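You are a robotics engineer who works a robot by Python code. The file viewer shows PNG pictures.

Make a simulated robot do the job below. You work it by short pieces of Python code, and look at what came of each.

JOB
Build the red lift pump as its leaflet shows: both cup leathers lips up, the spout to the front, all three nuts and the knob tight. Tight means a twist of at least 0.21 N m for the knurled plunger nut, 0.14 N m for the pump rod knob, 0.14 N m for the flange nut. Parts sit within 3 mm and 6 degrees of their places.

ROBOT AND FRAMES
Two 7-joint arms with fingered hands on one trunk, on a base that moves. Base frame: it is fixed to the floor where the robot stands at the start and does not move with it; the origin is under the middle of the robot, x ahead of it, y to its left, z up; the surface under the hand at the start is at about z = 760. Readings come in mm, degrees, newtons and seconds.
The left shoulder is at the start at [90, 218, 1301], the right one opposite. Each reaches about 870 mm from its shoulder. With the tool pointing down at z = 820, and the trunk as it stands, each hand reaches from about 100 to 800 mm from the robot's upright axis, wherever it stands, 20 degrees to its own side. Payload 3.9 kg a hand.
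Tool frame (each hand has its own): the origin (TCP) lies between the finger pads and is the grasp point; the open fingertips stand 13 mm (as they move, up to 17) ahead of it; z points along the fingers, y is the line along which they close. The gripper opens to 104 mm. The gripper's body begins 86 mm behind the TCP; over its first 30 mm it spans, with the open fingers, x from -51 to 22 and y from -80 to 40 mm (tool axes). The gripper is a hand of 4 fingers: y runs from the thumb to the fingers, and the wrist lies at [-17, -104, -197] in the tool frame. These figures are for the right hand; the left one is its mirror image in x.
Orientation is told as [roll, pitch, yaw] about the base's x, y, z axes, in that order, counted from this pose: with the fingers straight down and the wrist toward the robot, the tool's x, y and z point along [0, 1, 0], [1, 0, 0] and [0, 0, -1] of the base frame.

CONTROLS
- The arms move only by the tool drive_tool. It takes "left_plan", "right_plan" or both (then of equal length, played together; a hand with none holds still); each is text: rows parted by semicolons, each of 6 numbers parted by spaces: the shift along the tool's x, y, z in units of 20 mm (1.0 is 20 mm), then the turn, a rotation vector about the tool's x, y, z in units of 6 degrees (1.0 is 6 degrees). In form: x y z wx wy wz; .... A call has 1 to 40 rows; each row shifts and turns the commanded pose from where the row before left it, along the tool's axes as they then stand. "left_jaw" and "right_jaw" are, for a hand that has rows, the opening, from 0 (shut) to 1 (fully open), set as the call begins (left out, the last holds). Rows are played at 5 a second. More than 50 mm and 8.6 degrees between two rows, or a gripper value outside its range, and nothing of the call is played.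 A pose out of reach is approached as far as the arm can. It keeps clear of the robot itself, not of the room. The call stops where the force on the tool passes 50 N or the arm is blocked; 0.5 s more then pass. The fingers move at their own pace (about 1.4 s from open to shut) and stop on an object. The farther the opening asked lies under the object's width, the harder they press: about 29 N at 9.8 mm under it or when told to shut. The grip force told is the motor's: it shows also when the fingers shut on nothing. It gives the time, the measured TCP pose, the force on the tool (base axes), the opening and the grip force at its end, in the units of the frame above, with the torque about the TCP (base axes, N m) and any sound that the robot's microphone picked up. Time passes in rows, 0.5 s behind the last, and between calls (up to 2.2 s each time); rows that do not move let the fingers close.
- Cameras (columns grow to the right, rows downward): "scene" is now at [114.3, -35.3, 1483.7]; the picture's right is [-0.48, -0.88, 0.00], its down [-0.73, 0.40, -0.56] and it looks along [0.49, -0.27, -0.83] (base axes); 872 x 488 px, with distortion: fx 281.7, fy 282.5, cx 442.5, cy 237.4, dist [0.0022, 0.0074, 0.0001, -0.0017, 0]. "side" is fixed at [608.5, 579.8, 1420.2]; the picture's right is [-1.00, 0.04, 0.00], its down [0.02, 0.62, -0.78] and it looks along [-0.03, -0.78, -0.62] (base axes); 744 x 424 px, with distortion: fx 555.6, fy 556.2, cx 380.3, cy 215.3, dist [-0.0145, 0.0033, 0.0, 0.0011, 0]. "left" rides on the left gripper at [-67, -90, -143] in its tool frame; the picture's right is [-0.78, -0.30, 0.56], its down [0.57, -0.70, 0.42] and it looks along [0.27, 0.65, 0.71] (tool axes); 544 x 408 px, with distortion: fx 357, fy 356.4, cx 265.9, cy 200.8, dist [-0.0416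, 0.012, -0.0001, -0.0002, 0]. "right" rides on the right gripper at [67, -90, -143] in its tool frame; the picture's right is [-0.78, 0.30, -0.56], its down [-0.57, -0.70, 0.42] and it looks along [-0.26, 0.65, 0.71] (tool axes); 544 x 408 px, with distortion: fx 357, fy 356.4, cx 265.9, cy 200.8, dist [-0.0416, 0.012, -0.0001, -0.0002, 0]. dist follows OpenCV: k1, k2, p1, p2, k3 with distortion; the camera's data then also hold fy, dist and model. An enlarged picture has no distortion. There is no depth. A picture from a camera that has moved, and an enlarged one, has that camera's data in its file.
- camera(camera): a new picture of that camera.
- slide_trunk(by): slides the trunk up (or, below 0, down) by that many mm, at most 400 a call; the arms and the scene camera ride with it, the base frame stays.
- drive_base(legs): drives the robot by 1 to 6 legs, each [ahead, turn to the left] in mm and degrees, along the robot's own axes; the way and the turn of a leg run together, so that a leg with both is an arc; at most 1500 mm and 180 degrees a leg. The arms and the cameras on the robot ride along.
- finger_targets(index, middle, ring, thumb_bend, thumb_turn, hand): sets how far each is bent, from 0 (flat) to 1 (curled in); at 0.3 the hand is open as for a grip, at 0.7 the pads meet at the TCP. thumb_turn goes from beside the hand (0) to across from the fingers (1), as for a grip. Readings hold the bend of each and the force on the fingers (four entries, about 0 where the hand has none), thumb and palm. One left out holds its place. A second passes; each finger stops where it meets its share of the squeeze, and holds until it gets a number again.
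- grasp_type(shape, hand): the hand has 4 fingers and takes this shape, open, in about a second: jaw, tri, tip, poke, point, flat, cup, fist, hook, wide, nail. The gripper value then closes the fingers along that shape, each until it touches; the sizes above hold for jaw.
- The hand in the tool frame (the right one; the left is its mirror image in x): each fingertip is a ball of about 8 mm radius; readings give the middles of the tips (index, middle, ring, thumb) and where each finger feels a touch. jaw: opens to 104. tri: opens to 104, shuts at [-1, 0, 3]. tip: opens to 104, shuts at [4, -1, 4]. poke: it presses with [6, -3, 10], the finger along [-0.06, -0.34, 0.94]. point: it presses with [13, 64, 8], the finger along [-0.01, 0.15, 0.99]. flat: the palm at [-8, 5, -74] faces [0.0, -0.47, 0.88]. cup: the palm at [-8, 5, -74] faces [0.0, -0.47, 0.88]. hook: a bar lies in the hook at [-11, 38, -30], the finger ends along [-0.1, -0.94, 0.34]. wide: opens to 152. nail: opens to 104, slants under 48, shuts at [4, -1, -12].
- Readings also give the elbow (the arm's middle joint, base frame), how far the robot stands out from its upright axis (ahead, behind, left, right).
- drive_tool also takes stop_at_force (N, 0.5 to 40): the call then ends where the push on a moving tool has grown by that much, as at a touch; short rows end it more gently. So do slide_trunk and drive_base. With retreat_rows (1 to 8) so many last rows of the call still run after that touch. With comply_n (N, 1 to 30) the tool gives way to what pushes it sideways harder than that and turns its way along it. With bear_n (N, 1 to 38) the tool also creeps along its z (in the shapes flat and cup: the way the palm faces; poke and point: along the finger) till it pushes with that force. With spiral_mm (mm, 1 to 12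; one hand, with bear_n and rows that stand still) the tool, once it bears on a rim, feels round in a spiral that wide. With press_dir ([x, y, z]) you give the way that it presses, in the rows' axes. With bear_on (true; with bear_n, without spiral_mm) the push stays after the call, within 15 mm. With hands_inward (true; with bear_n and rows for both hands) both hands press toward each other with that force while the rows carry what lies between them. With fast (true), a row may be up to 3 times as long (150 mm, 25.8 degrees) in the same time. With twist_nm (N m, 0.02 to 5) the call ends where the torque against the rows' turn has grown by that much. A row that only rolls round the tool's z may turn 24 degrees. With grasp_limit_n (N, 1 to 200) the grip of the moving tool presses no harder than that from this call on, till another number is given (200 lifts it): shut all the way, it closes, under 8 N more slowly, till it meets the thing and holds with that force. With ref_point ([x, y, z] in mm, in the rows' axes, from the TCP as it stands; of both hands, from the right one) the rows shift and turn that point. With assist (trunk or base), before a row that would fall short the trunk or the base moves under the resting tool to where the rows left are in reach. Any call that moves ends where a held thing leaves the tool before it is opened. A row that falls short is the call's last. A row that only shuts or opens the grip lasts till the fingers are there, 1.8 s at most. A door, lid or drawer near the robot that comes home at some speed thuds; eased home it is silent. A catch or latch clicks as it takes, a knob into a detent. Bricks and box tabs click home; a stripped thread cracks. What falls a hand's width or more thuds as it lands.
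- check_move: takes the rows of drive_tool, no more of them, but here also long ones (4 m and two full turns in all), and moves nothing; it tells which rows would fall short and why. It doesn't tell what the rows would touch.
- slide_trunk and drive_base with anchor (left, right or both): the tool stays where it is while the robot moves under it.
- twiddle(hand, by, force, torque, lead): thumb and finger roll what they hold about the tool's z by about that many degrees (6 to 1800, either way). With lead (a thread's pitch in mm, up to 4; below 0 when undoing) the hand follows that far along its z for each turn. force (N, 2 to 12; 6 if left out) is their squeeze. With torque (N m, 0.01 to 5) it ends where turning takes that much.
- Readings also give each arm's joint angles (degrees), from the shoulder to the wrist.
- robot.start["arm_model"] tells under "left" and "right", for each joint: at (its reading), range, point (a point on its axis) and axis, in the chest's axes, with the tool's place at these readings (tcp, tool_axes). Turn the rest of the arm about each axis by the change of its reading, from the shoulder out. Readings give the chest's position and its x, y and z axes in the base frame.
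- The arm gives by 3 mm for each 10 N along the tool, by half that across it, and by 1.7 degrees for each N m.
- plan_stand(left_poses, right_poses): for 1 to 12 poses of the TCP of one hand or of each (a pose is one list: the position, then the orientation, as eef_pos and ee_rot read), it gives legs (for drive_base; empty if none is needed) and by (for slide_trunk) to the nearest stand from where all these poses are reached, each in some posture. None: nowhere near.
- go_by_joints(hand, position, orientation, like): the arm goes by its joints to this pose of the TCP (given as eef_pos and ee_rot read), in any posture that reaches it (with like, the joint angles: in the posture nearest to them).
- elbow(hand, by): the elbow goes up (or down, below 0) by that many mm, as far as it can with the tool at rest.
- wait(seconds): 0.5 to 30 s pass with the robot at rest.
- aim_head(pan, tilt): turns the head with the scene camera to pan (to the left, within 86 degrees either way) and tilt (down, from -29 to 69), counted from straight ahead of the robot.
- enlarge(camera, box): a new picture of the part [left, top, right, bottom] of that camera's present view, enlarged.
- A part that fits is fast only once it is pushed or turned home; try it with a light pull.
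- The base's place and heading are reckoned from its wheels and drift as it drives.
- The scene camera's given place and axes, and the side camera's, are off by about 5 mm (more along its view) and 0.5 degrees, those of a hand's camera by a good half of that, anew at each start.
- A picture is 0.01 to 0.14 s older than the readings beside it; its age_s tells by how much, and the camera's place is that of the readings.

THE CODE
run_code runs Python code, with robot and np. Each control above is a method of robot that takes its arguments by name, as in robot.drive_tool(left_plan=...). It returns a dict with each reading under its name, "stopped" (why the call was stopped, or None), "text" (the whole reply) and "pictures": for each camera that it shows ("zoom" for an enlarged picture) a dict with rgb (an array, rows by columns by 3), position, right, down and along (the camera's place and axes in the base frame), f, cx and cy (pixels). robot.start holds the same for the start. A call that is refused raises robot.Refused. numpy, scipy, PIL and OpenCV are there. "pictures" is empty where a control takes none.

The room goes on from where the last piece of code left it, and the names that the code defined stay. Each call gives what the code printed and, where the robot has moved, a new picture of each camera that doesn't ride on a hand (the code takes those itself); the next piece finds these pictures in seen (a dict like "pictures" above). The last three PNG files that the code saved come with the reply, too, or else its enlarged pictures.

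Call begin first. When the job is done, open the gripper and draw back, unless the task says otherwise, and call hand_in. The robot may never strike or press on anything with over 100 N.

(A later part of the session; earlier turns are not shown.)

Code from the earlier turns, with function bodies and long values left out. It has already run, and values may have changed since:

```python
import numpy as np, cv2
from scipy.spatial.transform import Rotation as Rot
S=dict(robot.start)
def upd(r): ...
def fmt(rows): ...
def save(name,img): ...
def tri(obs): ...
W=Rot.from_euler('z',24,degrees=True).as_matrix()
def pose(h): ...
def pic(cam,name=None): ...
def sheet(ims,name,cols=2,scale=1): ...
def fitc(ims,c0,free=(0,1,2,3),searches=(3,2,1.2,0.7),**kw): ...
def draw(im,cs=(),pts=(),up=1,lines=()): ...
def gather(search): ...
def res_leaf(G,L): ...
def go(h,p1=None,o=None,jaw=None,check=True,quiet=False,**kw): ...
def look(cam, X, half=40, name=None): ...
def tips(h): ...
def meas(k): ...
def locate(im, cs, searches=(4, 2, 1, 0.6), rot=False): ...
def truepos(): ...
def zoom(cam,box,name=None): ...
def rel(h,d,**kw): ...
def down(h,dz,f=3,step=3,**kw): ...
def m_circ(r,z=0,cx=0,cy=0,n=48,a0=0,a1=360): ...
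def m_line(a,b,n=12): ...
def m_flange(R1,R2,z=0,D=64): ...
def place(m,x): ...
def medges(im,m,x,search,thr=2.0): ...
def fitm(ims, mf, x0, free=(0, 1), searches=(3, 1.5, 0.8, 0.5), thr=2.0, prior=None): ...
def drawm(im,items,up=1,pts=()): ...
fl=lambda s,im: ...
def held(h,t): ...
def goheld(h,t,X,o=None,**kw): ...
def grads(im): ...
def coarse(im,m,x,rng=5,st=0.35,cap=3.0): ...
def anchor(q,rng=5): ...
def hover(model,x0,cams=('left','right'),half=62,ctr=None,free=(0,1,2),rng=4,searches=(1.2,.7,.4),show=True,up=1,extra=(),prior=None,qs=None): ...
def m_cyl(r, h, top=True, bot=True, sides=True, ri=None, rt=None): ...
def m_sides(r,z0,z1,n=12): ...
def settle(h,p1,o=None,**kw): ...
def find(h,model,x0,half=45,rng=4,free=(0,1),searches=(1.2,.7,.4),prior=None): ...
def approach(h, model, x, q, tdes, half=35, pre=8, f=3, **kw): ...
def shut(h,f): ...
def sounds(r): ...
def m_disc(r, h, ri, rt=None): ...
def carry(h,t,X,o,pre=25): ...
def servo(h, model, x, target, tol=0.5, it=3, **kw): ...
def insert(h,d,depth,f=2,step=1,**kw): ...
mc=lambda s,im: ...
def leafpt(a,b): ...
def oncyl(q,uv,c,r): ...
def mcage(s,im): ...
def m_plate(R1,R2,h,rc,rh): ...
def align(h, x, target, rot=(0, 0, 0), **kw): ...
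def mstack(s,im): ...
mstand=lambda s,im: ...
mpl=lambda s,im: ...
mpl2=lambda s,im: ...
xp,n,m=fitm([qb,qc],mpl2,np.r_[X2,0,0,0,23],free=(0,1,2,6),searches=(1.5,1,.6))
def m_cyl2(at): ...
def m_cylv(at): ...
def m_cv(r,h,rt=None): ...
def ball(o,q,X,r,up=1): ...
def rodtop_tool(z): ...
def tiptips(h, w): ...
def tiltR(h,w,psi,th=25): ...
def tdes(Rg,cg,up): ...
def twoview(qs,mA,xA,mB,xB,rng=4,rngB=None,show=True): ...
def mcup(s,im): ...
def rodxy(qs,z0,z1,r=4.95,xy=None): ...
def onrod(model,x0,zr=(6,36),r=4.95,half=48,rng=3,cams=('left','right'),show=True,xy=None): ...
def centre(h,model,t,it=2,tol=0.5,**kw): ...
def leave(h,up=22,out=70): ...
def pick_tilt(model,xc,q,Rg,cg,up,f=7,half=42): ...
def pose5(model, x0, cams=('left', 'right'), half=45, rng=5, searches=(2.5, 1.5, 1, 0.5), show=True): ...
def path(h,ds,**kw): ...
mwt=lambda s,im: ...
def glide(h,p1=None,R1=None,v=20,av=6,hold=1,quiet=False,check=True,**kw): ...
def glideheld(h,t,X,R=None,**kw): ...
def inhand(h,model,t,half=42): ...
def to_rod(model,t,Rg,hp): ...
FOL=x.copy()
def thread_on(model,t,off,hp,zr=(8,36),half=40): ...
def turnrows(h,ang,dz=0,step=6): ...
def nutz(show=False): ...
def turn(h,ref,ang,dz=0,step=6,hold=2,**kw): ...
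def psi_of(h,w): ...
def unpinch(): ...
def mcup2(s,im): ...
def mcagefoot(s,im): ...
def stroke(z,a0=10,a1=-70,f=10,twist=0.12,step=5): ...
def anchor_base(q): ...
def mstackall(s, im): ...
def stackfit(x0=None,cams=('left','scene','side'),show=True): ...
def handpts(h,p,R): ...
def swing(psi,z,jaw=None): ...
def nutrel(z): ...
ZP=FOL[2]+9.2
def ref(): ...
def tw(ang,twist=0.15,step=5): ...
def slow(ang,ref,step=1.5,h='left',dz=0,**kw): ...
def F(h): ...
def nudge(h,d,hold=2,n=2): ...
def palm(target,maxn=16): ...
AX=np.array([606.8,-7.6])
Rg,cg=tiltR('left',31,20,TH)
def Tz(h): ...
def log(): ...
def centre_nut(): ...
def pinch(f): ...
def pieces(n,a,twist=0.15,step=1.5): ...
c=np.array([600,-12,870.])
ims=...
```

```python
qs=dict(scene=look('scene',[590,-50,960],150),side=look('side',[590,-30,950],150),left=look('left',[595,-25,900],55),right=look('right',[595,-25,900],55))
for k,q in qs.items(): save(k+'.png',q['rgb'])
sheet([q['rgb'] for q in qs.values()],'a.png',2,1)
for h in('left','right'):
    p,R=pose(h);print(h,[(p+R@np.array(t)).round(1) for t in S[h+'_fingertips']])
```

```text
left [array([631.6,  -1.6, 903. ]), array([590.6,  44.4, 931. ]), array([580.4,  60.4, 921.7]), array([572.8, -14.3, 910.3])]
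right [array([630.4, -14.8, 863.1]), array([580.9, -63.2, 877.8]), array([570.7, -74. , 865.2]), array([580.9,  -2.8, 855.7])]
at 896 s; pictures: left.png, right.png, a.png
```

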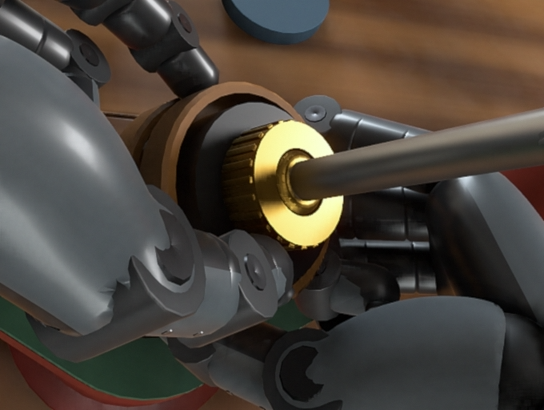

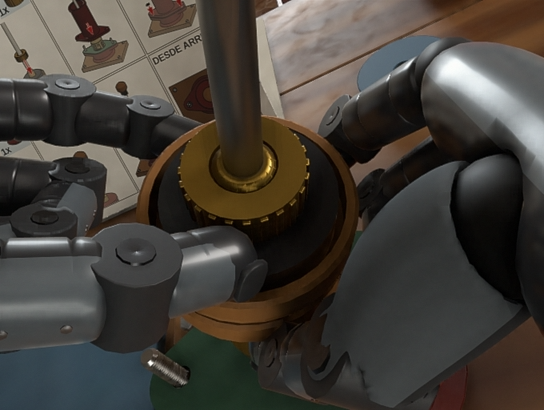

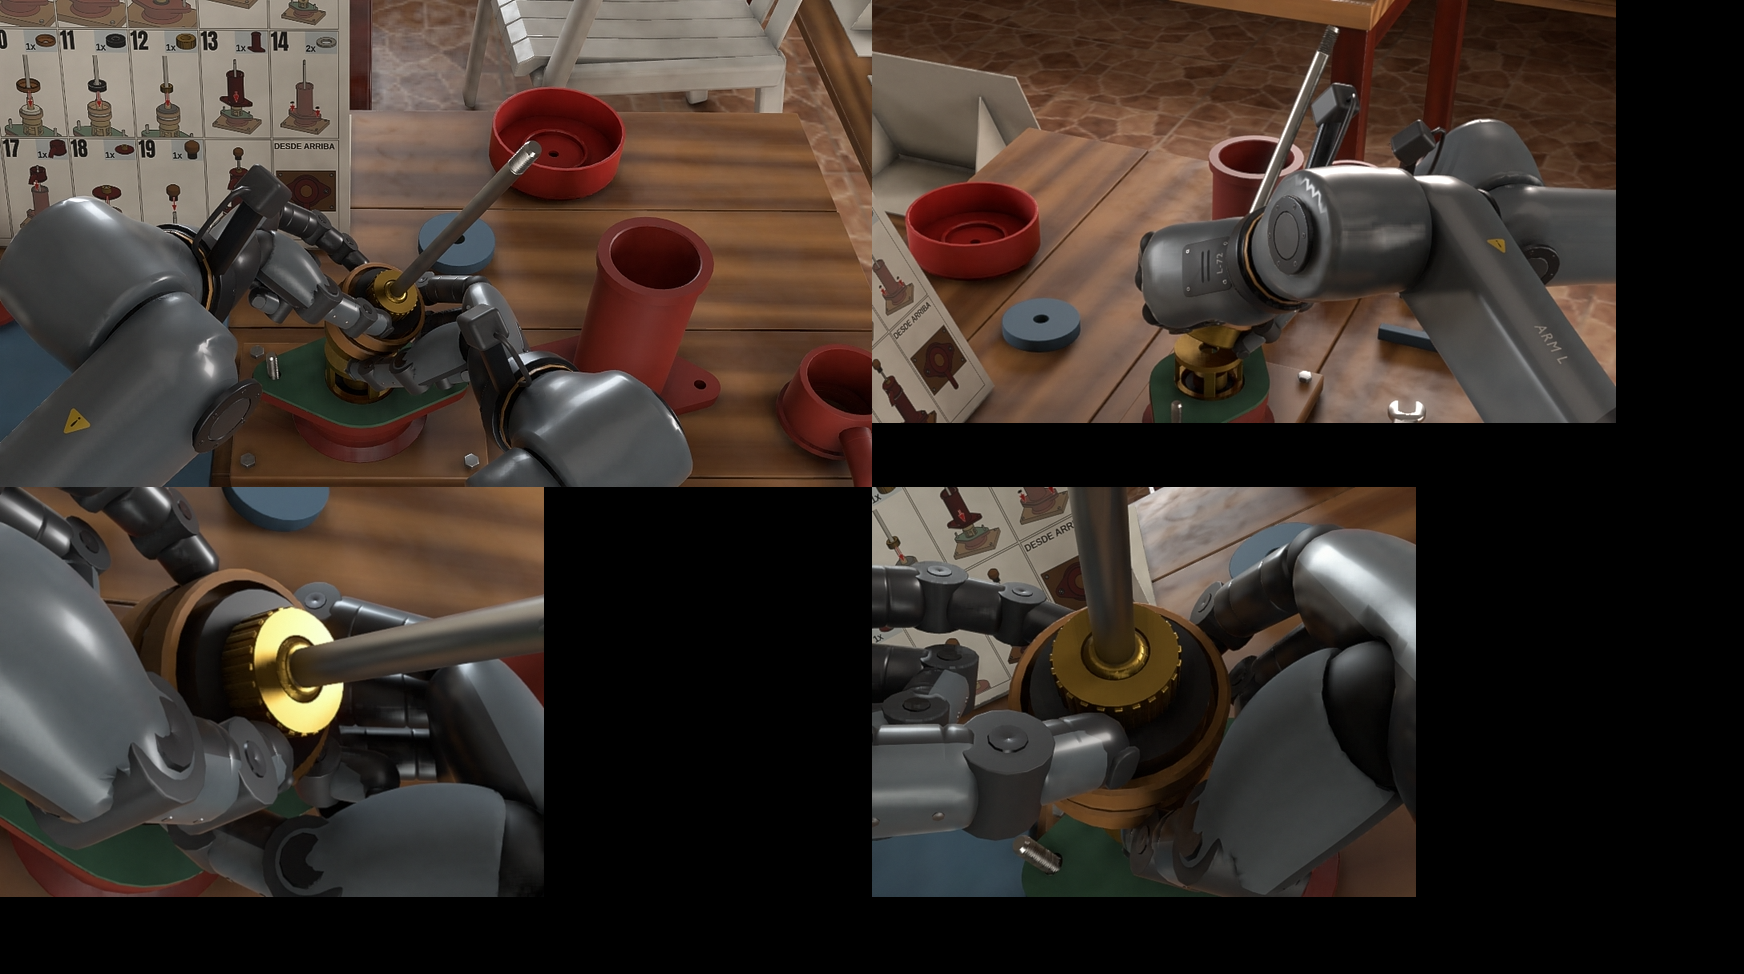

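```python
top,e1_=tri([(qs['scene'],(533,149)),(qs['side'],(1331-872,31))])
nut,e2_=tri([(qs['scene'],(396,289)),(qs['left'],(297,181)),(qs['right'],(243,168))])
a=(top-nut);print(top,e1_,nut,e2_,np.linalg.norm(a));a/=np.linalg.norm(a);print(a,np.degrees(np.arccos(a[2])))
def mplung(s,im):
    # origin: middle of the nut's top
    return np.vstack([m_circ(15.3,0,n=36),m_circ(26.7,-13.1,n=40),m_circ(30.3,-17.1,n=40),m_circ(7.5,0,n=20)])
rv=np.cross([0,0,1],a);rv=rv/np.linalg.norm(rv)*np.degrees(np.arccos(a[2]))
x,n,m=fitm([qs['left'],qs['right'],qs['scene']],mplung,np.r_[nut,rv],free=(0,1,2),searches=(2,1.2,.6));print(x,n,m)
nut=x[:3];a=(top-nut)/np.linalg.norm(top-nut)
bot=nut-a*(912.6-845.5);print('bottom centre',bot)
hd=np.r_[a[:2],0]/np.linalg.norm(a[:2]);dn=hd*a[2]-np.array([0,0,1])*np.linalg.norm(a[:2]);print('lowest edge',bot+23.8*dn,'lean azimuth',np.degrees(np.arctan2(a[1],a[0])))
sd=np.cross(a,dn)
def inpl(X):
    d=X-bot;return 'h %.1f r %.1f az %.0f'%(d@a,np.linalg.norm(d-a*(d@a)),np.degrees(np.arctan2(d@sd,d@dn)))
for h in('left','right'):
    p,R=pose(h)
    for t in S[h+'_fingertips']: print(h,inpl(p+R@np.array(t)))
def mfull(s,im): return np.vstack([m_circ(15.3,0,n=36),m_circ(26.7,-13.1,n=40),m_circ(30.3,-17.1,n=40),m_circ(30.3,-49.4,n=40),m_circ(23.8,-67.1,n=40),m_line([0,0,0],[0,0,168],20)])
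sheet([drawm(q,[(mfull,x)]) for q in (look('scene',[600,-12,870.],55),look('side',[600,-12,870.],50),qs['left'],qs['right'])],'a.png',2,1)
```

```text
[ 553.98  -92.86 1064.88] [0.51, 0.51] [593.11 -27.41 919.15] [0.33, 0.03, 0.34] 164.47135602545777
[-0.24 -0.4   0.89] 27.621909061850346
[592.15 -27.54 920.32  23.71 -14.17   0.  ] 117 0.27
bottom centre [607.85  -0.67 860.87]
lowest edge [597.21 -18.88 849.83] lean azimuth -120.30122815098403
left h 32.2 r 36.1 az 145
left h 48.1 r 70.3 az -148
left h 35.8 r 83.1 az -139
left h 57.4 r 23.6 az -82
right h 2.3 r 26.6 az 91
right h 46.3 r 52.7 az 9
right h 41.9 r 70.9 az 4
right h 2.6 r 27.4 az -54
at 898 s; pictures: a.png
```

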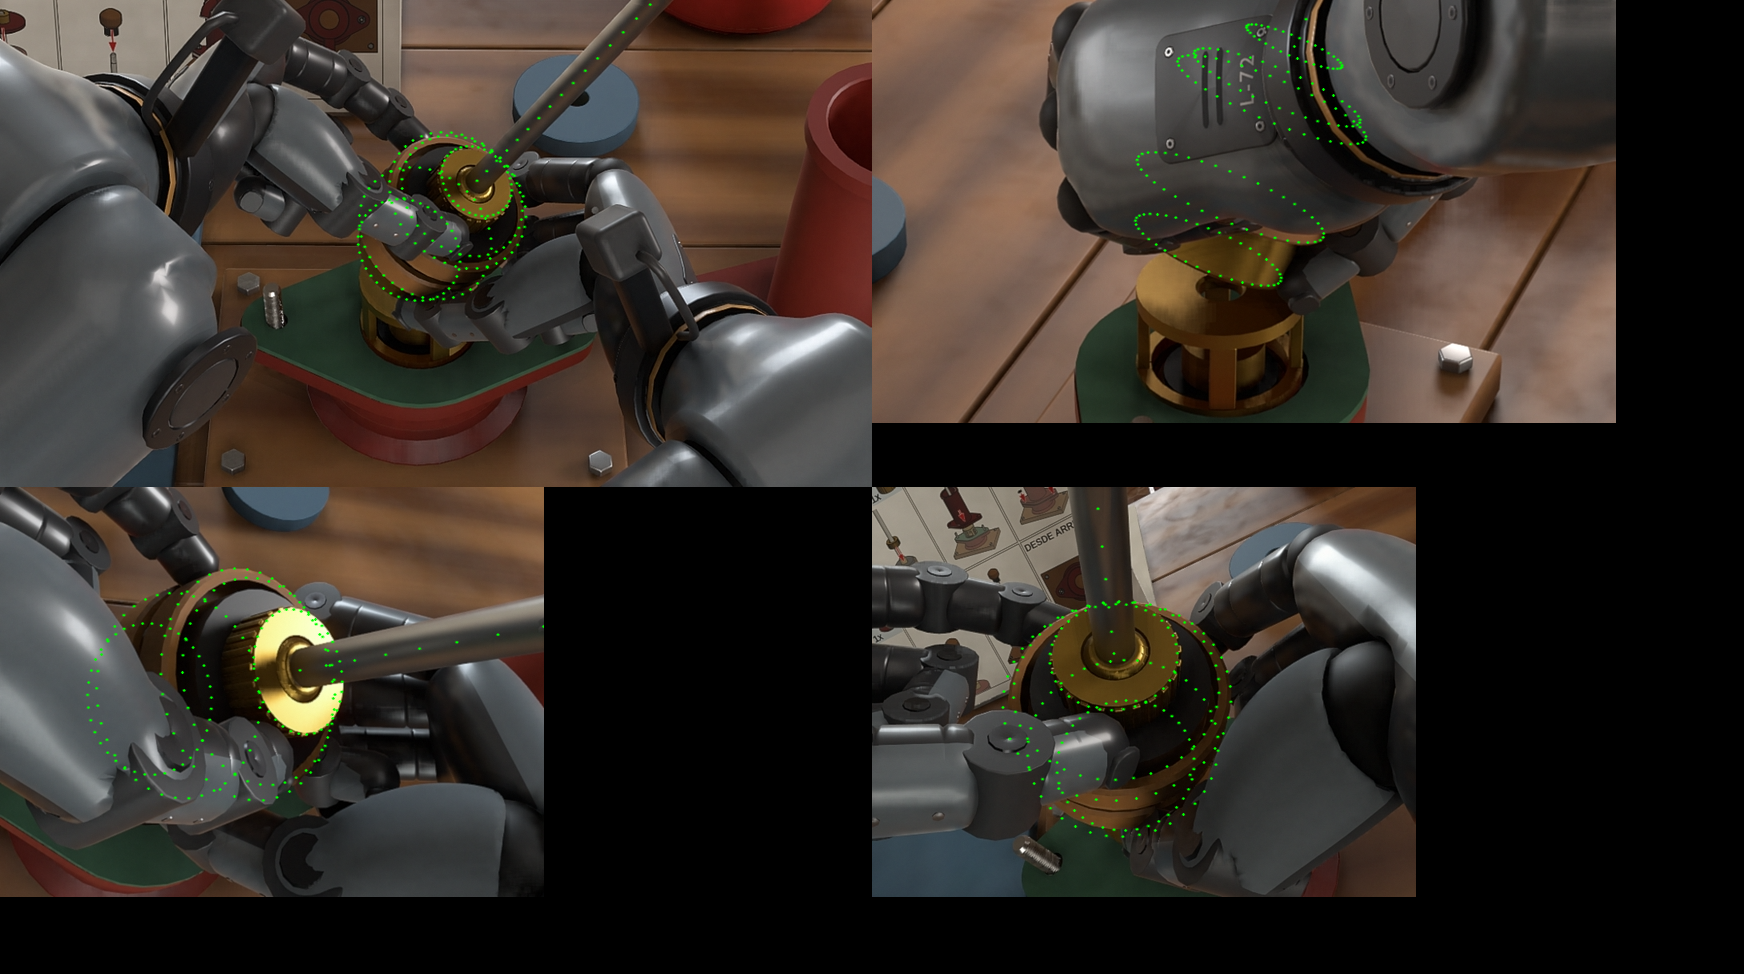

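```python
def both_rows(piv,rv,d,n):
    s=np.linspace(0,1,n+1);s=0.5*s+0.5*s*s*(3-2*s);out={}
    for h in('left','right'):
        p,R=pose(h);rows=[];pk,Rk=p,R
        for t in s[1:]:
            Q=Rot.from_rotvec(np.radians(rv)*t).as_matrix();p1=piv+Q@(p-piv)+np.array(d)*t;R1=Q@R
            rows.append(np.r_[Rk.T@(p1-pk)/20,np.degrees(Rot.from_matrix(Rk.T@R1).as_rotvec())/6]);pk,Rk=p1,R1
        out[h+'_plan']=fmt(rows)
    return out
def plpose(show=True):
    global nut,top,bot,a,xp
    qq=[look('left',nut,45),look('right',nut,45),look('scene',nut,55)]
    x0=np.r_[nut,xp[3:]]
    def mp(s,im):
        out=[mplung(s,im)];Rm=Rot.from_rotvec(np.radians(x0[3:6])).as_matrix();v=Rm.T@(im['position']-nut);an=np.arctan2(v[1],v[0])
        for c in(an+1.53,an-1.53): out.append(m_line([5*np.cos(c),5*np.sin(c),6],[5*np.cos(c),5*np.sin(c),70],30))
        return np.vstack(out)
    xp,n,m=fitm(qq,mp,x0,free=(0,1,2,3,4),searches=(3,2,1.2,.6));nut=xp[:3];a=Rot.from_rotvec(np.radians(xp[3:6])).apply([0,0,1]);bot=nut-a*67.1
    print('plunger nut',nut.round(1),'lean %.1f az %.0f'%(np.degrees(np.arccos(a[2])),np.degrees(np.arctan2(a[1],a[0]))),'bottom',bot.round(1),n,m)
    if show: sheet([drawm(q,[(mp,xp)]) for q in qq]+[look('side',[600,-12,870.],50)['rgb']],'a.png',2,0.9)
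def state():
    for h in('left','right'): print(' ',h,F(h).round(1),S[h+'_fingertips'][0],S[h+'_fingertips'][3],S[h+'_finger forces'],S[h+'_joint angles'])
def both(rv,d,n):
    global nut,xp
    pl=both_rows(bot,rv,d,n);r=upd(robot.drive_tool(**pl));sounds(r);print(r['stopped']);state()
    Q=Rot.from_rotvec(np.radians(rv));nut=bot+Q.apply(nut-bot)+d;xp=np.r_[nut,np.degrees((Q*Rot.from_rotvec(np.radians(xp[3:6]))).as_rotvec())]
xp=x.copy()
print(robot.check_move(**both_rows(bot,-xp[3:6],[0,0,0],30))['text'])
rv=-xp[3:6]/np.linalg.norm(xp[3:6])*7
both(rv,np.zeros(3),10);plpose()
```

```text
every row is in reach
left fingertips at the last pose, as now bent (base frame): [[589.0, -247.0, 889.0], [580.0, -182.0, 906.0], [575.0, -167.0, 894.0], [537.0, -230.0, 915.0]]
right fingertips at the last pose, as now bent (base frame): [[569.0, -272.0, 866.0], [517.0, -287.0, 912.0], [500.0, -295.0, 907.0], [529.0, -241.0, 868.0]]
None
  left [ 1.4  1.2 10.2] [-9.2, 28.8, 3.8] [-6.1, -31.7, 2.8] [5.6, 0.0, 0.0, 0.0, 0.2, 0.0] [18.3, 23.3, -32.5, 105.1, 27.1, -53.7, 81.2]
  right [-2.  -1.7 -9.8] [8.4, 24.3, 4.0] [-5.8, -23.6, 2.2] [13.6, 0.0, 0.0, 0.1, 3.3, 0.1] [7.8, 13.9, -32.7, 100.6, 0.2, -43.7, 89.8]
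plunger nut [596.6 -20.1 922.2] lean 21.5 az -112 bottom [606.    2.6 859.8] 128 0.33
at 903 s; pictures: scene, side, a.png
```

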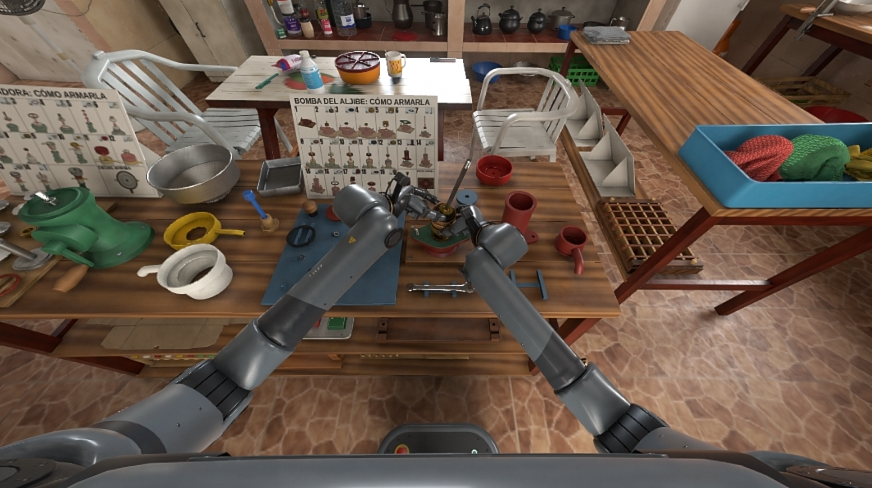

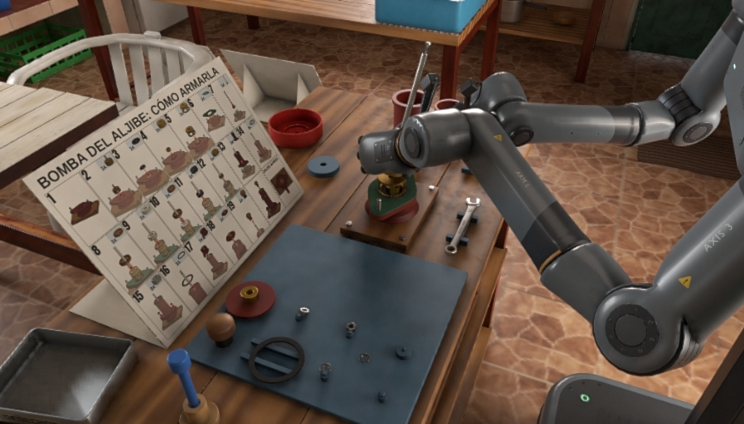

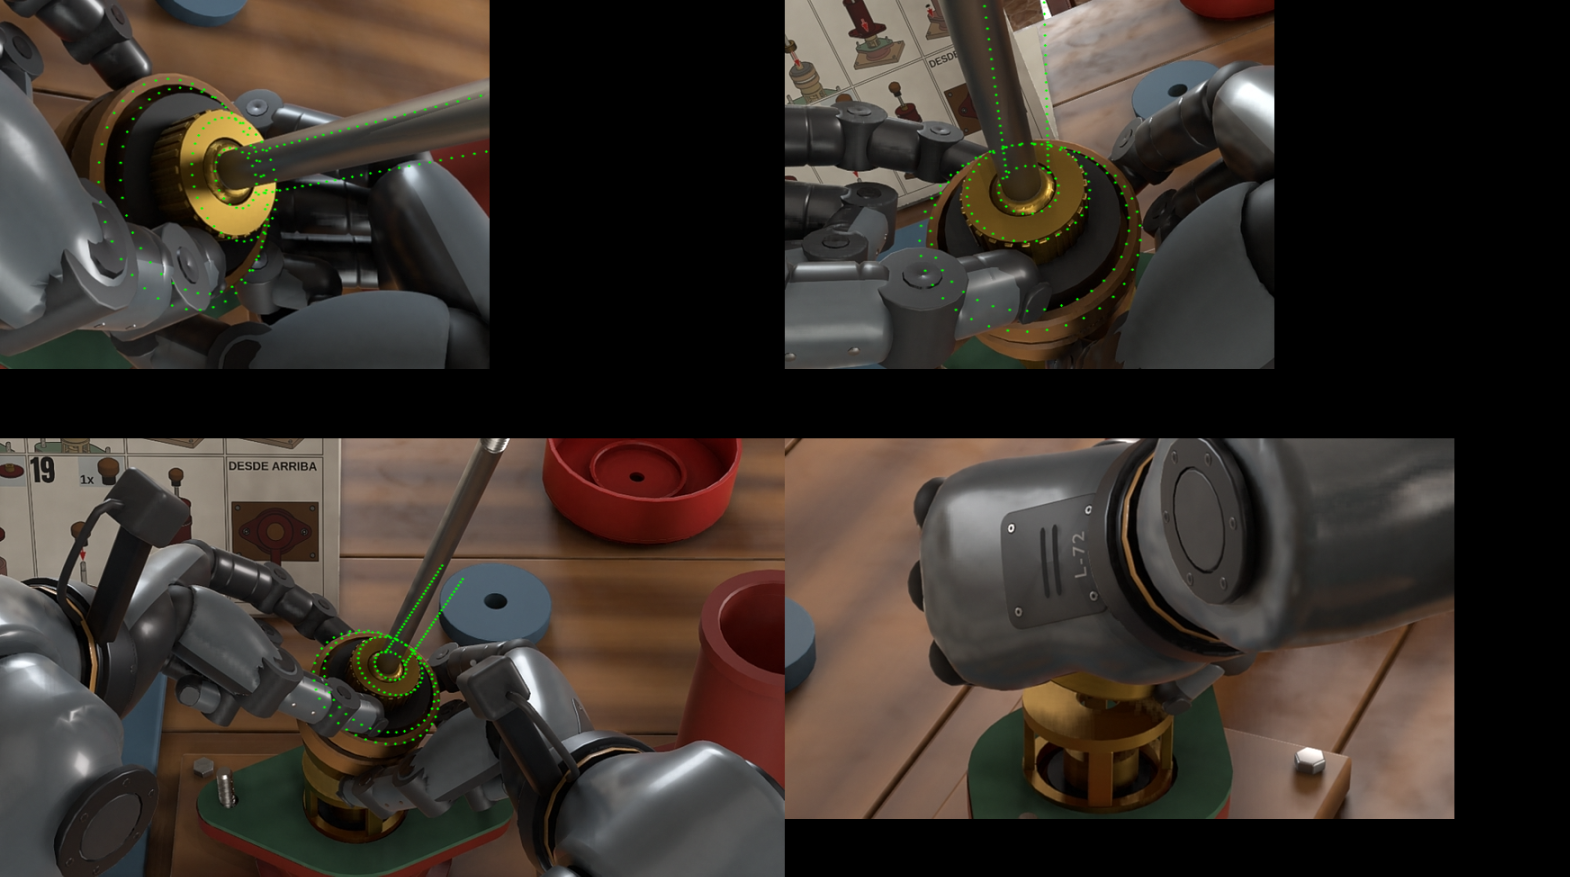

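```python
def plpose(show=True,rng=(-6,0,6)):
    global nut,bot,a,xp
    qq=[look('left',nut,45),look('right',nut,45),look('scene',nut+a*50,100)];best=None
    def mk(x0):
        def mp(s,im):
            out=[mplung(s,im)];Rm=Rot.from_rotvec(np.radians(x0[3:6])).as_matrix();v=Rm.T@(im['position']-x0[:3]);an=np.arctan2(v[1],v[0])
            for c in(an+1.53,an-1.53): out.append(m_line([5*np.cos(c),5*np.sin(c),6],[5*np.cos(c),5*np.sin(c),145],50))
            return np.vstack(out)
        return mp
    b0=nut-a*67.1
    for i in rng:
      for j in rng:
        rv=xp[3:6]+[i,j,0];x0=np.r_[b0+Rot.from_rotvec(np.radians(rv)).apply([0,0,67.1]),rv]
        x0=coarse(qq[1],mplung,x0,6,0.5);mp=mk(x0)
        y,n,m=fitm(qq,mp,x0,free=(0,1,2,3,4),searches=(5,3,2,1.2,.6))
        if best is None or n>best[1]: best=(y,n,m)
    xp,n,m=best;mp=mk(xp);nut=xp[:3];a=Rot.from_rotvec(np.radians(xp[3:6])).apply([0,0,1]);bot=nut-a*67.1
    print('plunger nut',nut.round(1),'lean %.1f az %.0f'%(np.degrees(np.arccos(a[2])),np.degrees(np.arctan2(a[1],a[0]))),'bottom',bot.round(1),n,m)
    hd=np.r_[a[:2],0]/np.linalg.norm(a[:2]);dn=hd*a[2]-np.array([0,0,1])*np.linalg.norm(a[:2]);print(' lowest edge',(bot+23.8*dn).round(1))
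    for h in('left','right'):
        p,R=pose(h)
        for k in(0,3):
            X=p+R@np.array(S[h+'_fingertips'][k]);d=X-bot;rr=d-a*(d@a);print(' ',h,k,X.round(1),'h %.1f r %.1f az %.0f'%(d@a,np.linalg.norm(rr),np.degrees(np.arctan2(rr[1],rr[0]))))
    if show: sheet([drawm(q,[(mp,xp)]) for q in qq]+[look('side',[600,-12,870.],50)['rgb']],'a.png',2,0.9)
plpose()
```

```text
plunger nut [598.4 -17.3 921.1] lean 16.3 az -126 bottom [609.3  -2.  856.7] 238 0.2
 lowest edge [596.  -20.6 850. ]
  left 0 [635.3   4.3 903.3] h 39.1 r 36.9 az 25
  left 3 [577.1  -7.4 915.4] h 62.8 r 23.8 az 158
  right 0 [630.1 -18.  861.2] h 4.6 r 26.2 az -35
  right 3 [581.9  -5.9 856.3] h 5.0 r 27.3 az -174
at 907 s; pictures: a.png
```

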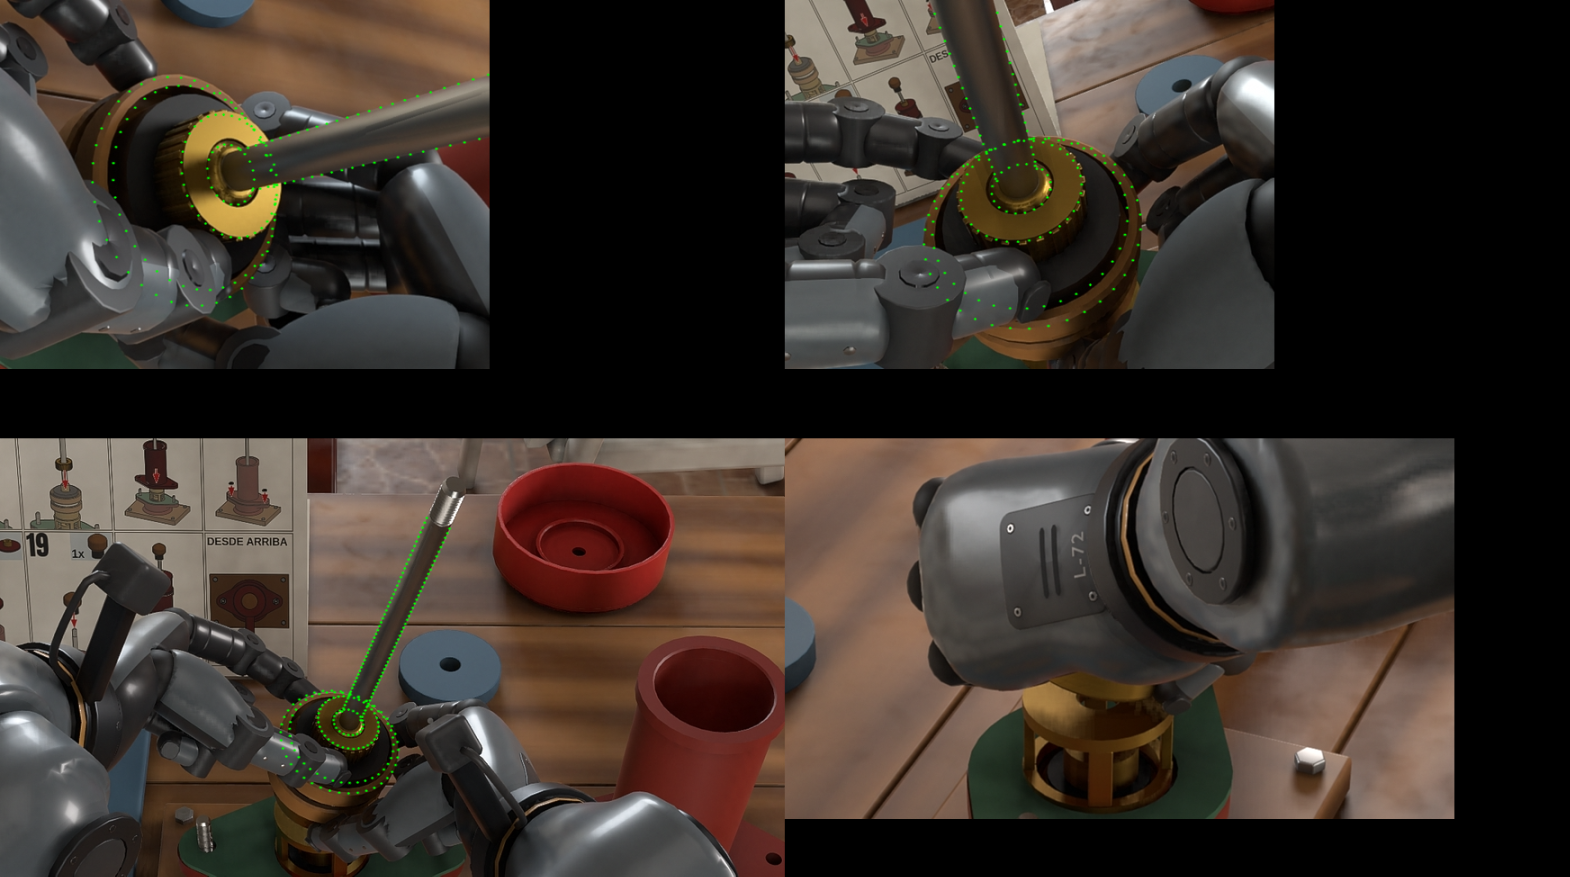

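```python
def both(rv,d,n,piv):
    global nut,xp,a
    pl=both_rows(piv,rv,d,n);r=upd(robot.drive_tool(**pl));sounds(r);print(r['stopped']);state()
    Q=Rot.from_rotvec(np.radians(rv));nut=piv+Q.apply(nut-piv)+d;xp=np.r_[nut,np.degrees((Q*Rot.from_rotvec(np.radians(xp[3:6]))).as_rotvec())];a=Q.apply(a)
rv=-xp[3:6]/np.linalg.norm(xp[3:6])*7
both(rv,np.array([-1,-0.7,0]),10,np.array([598,-17,849.]));plpose(rng=(-4,0,4))
```

```text
None
  left [2.5 3.6 9.2] [-9.3, 28.8, 3.9] [-6.1, -31.7, 2.8] [6.6, 0.1, 0.0, 0.0, 0.0, 0.0] [18.7, 24.4, -30.6, 103.2, 35.7, -52.3, 80.6]
  right [-1.6 -3.9 -8.6] [8.4, 24.3, 4.0] [-7.2, -23.6, 2.9] [15.1, 0.0, 0.0, 0.1, 3.5, 0.0] [11.4, 14.0, -33.8, 100.8, 0.6, -53.4, 89.2]
plunger nut [603.6  -7.8 918.4] lean 6.7 az -143 bottom [609.8  -3.1 851.7] 239 0.2
 lowest edge [591.  -17.5 849. ]
  left 0 [637.5  10.1 895.8] h 40.3 r 35.5 az 27
  left 3 [580.5  -0.5 913.2] h 63.6 r 24.6 az 163
  right 0 [631.3 -18.5 859.5] h 6.9 r 26.7 az -34
  right 3 [582.4  -7.1 855.7] h 6.7 r 27.2 az -173
at 914 s; pictures: scene, side, a.png
```

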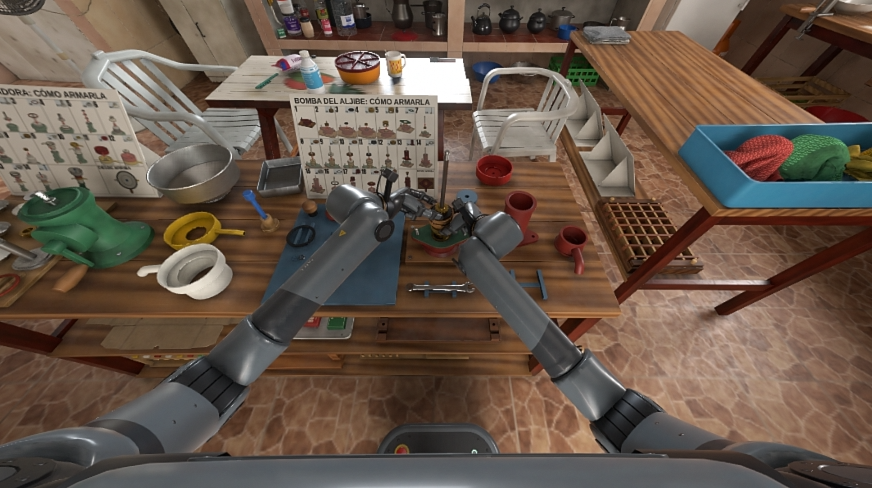

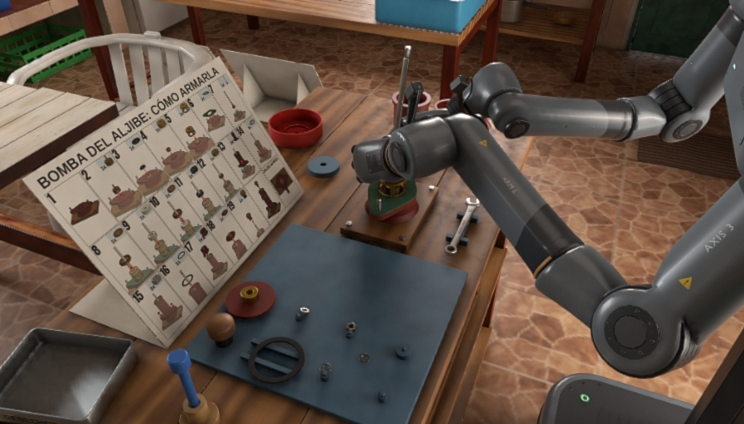

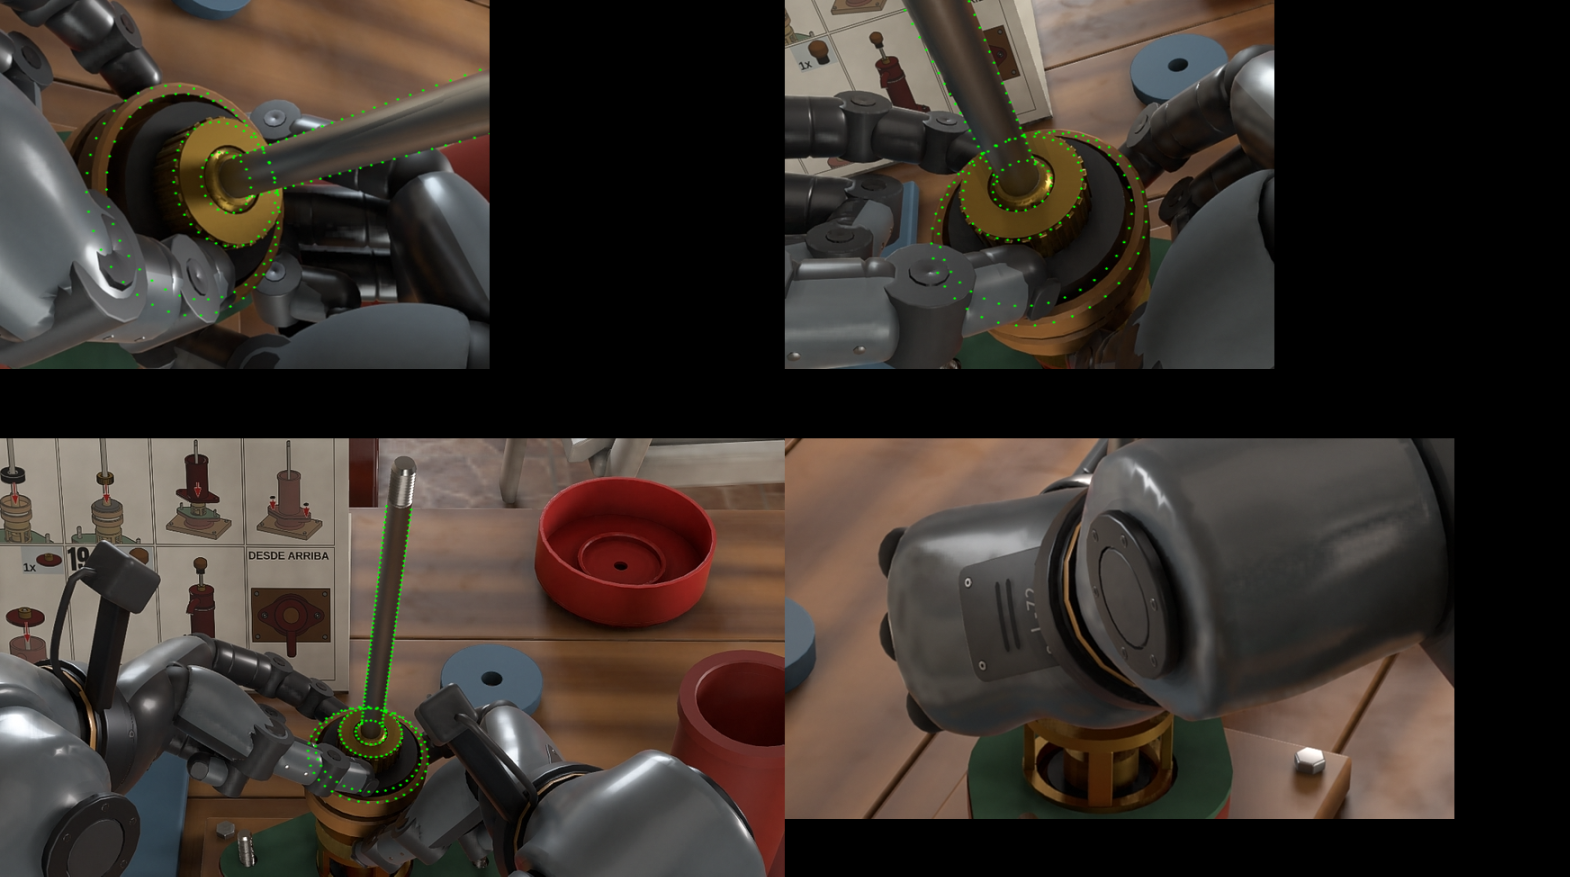

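```python
rv=-xp[3:6]*0.8
both(rv,np.array([-5.0,-1.4,-1.0]),12,bot.copy());plpose(rng=(-3,0,3))
```

```text
None
  left [2.4 6.6 9.8] [-8.4, 28.1, 3.6] [-4.6, -31.9, 3.0] [4.9, 0.1, 0.1, 0.0, 0.1, 0.1] [19.3, 24.7, -29.0, 102.0, 42.0, -53.5, 80.2]
  right [-1.8 -5.3 -9.9] [8.4, 24.3, 4.0] [-7.8, -22.2, 1.1] [15.9, 0.0, 0.0, 0.0, 5.6, 0.0] [13.8, 14.2, -34.1, 101.5, 3.2, -61.2, 87.8]
plunger nut [605.1  -1.9 918.2] lean 1.7 az 70 bottom [604.4  -3.7 851.2] 249 0.17
 lowest edge [612.7  18.6 850.5]
  left 0 [636.3  12.6 891.8] h 41.3 r 34.9 az 26
  left 3 [580.8   3.2 913.1] h 61.8 r 24.8 az 168
  right 0 [625.1 -19.  857.7] h 6.3 r 25.8 az -37
  right 3 [576.6 -10.3 857.7] h 6.0 r 28.7 az -166
at 920 s; pictures: scene, side, a.png
```

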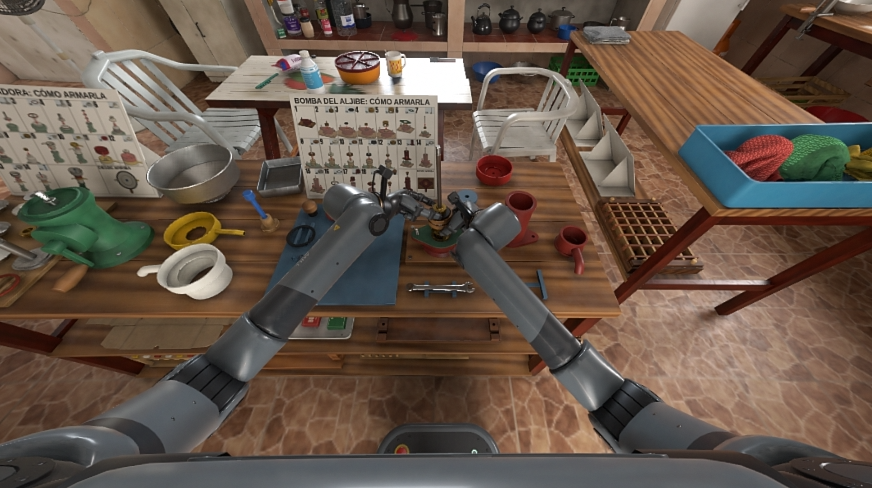

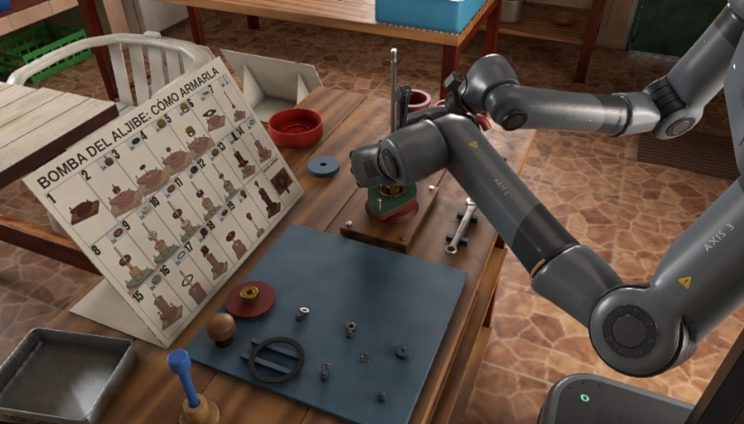

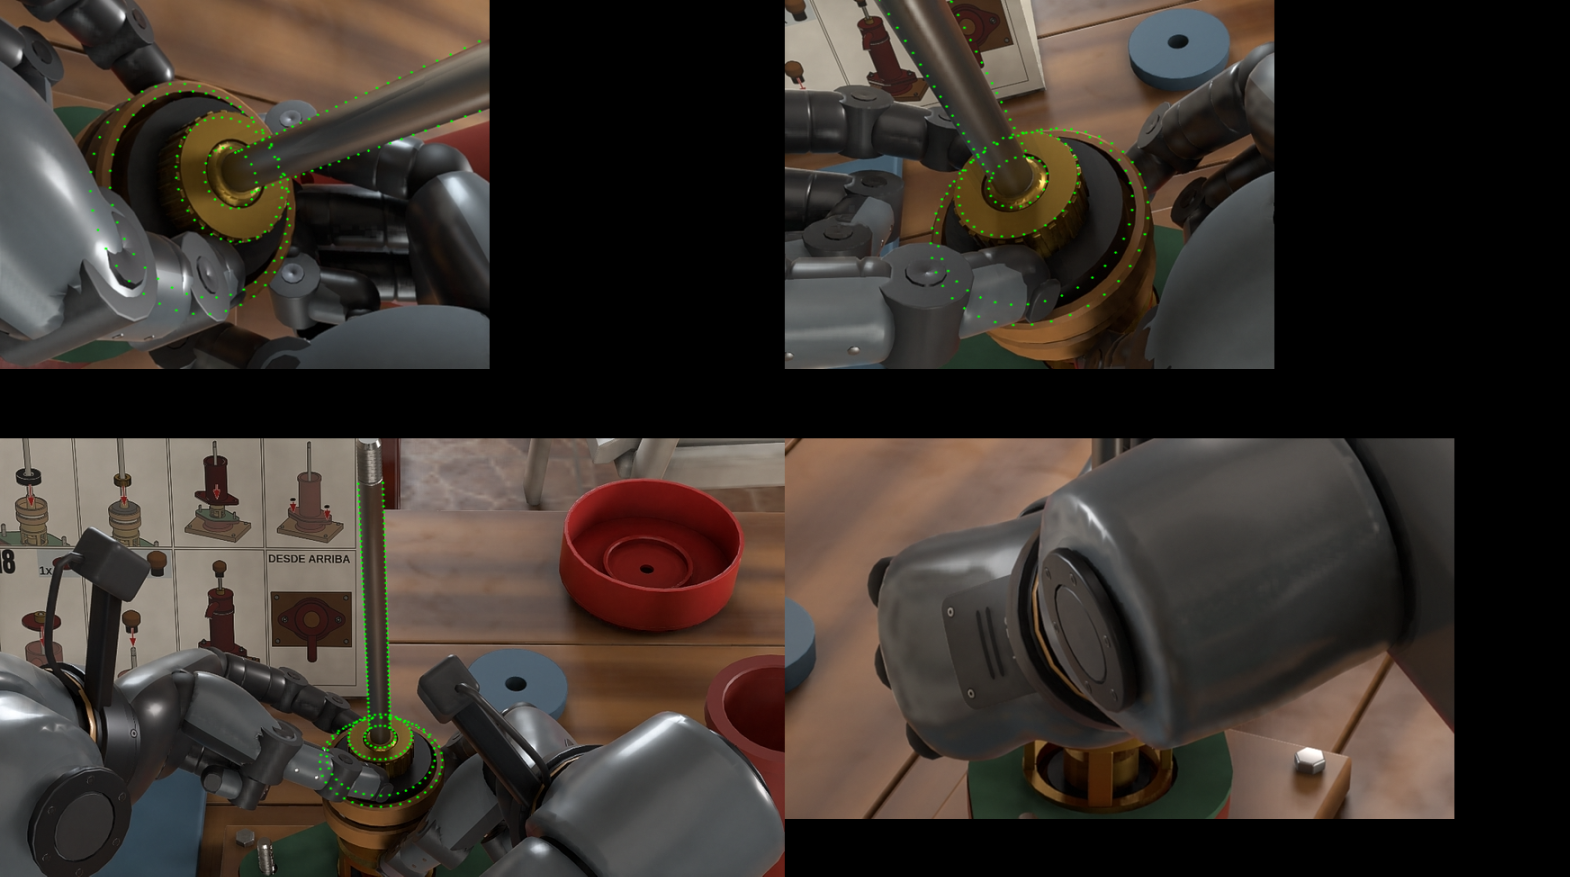

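```python
for k in range(8):
    pl=both_rows(bot,np.zeros(3),[0,-0.05,-1.1],2)
    pl={k_:v+';0 0 0 0 0 0;0 0 0 0 0 0' for k_,v in pl.items()}
    r=upd(robot.drive_tool(**pl));s=F('left')+F('right');print(k,F('left').round(1),F('right').round(1),s.round(1),r['stopped'])
    nut=nut+[0,0,-1.0]
    if s[2]>3.0 or r['stopped']: break
state();plpose(rng=(-2,2))
```

```text
0 [3.7 6.  9.7] [-3.4 -6.2 -9.7] [ 0.4 -0.2  0. ] None
1 [ 2.8  7.2 11.8] [-1.9 -8.7 -7.4] [ 0.9 -1.4  4.4] None
  left [ 2.8  7.2 11.8] [-9.2, 27.3, 4.2] [-2.8, -31.6, 3.2] [0.0, 0.0, 0.0, 0.1, 0.0, 0.1] [19.2, 24.7, -29.0, 101.9, 41.9, -53.1, 79.9]
  right [-1.9 -8.7 -7.4] [8.5, 19.8, 2.7] [-6.9, -18.1, 1.5] [13.3, 0.0, 0.1, 0.1, 8.3, 0.0] [13.7, 14.3, -34.1, 101.5, 3.0, -60.9, 87.8]
plunger nut [603.9   0.5 917.4] lean 1.1 az -56 bottom [603.1   1.6 850.3] 259 0.18
 lowest edge [616.6 -18.1 849.9]
  left 0 [636.7   9.9 892.6] h 42.5 r 34.3 az 15
  left 3 [580.9   2.3 911.1] h 60.5 r 23.0 az 176
  right 0 [619.1 -17.5 857.6] h 7.8 r 24.7 az -50
  right 3 [578.7 -10.9 855.2] h 4.8 r 27.4 az -153
at 926 s; pictures: scene, side, a.png
```

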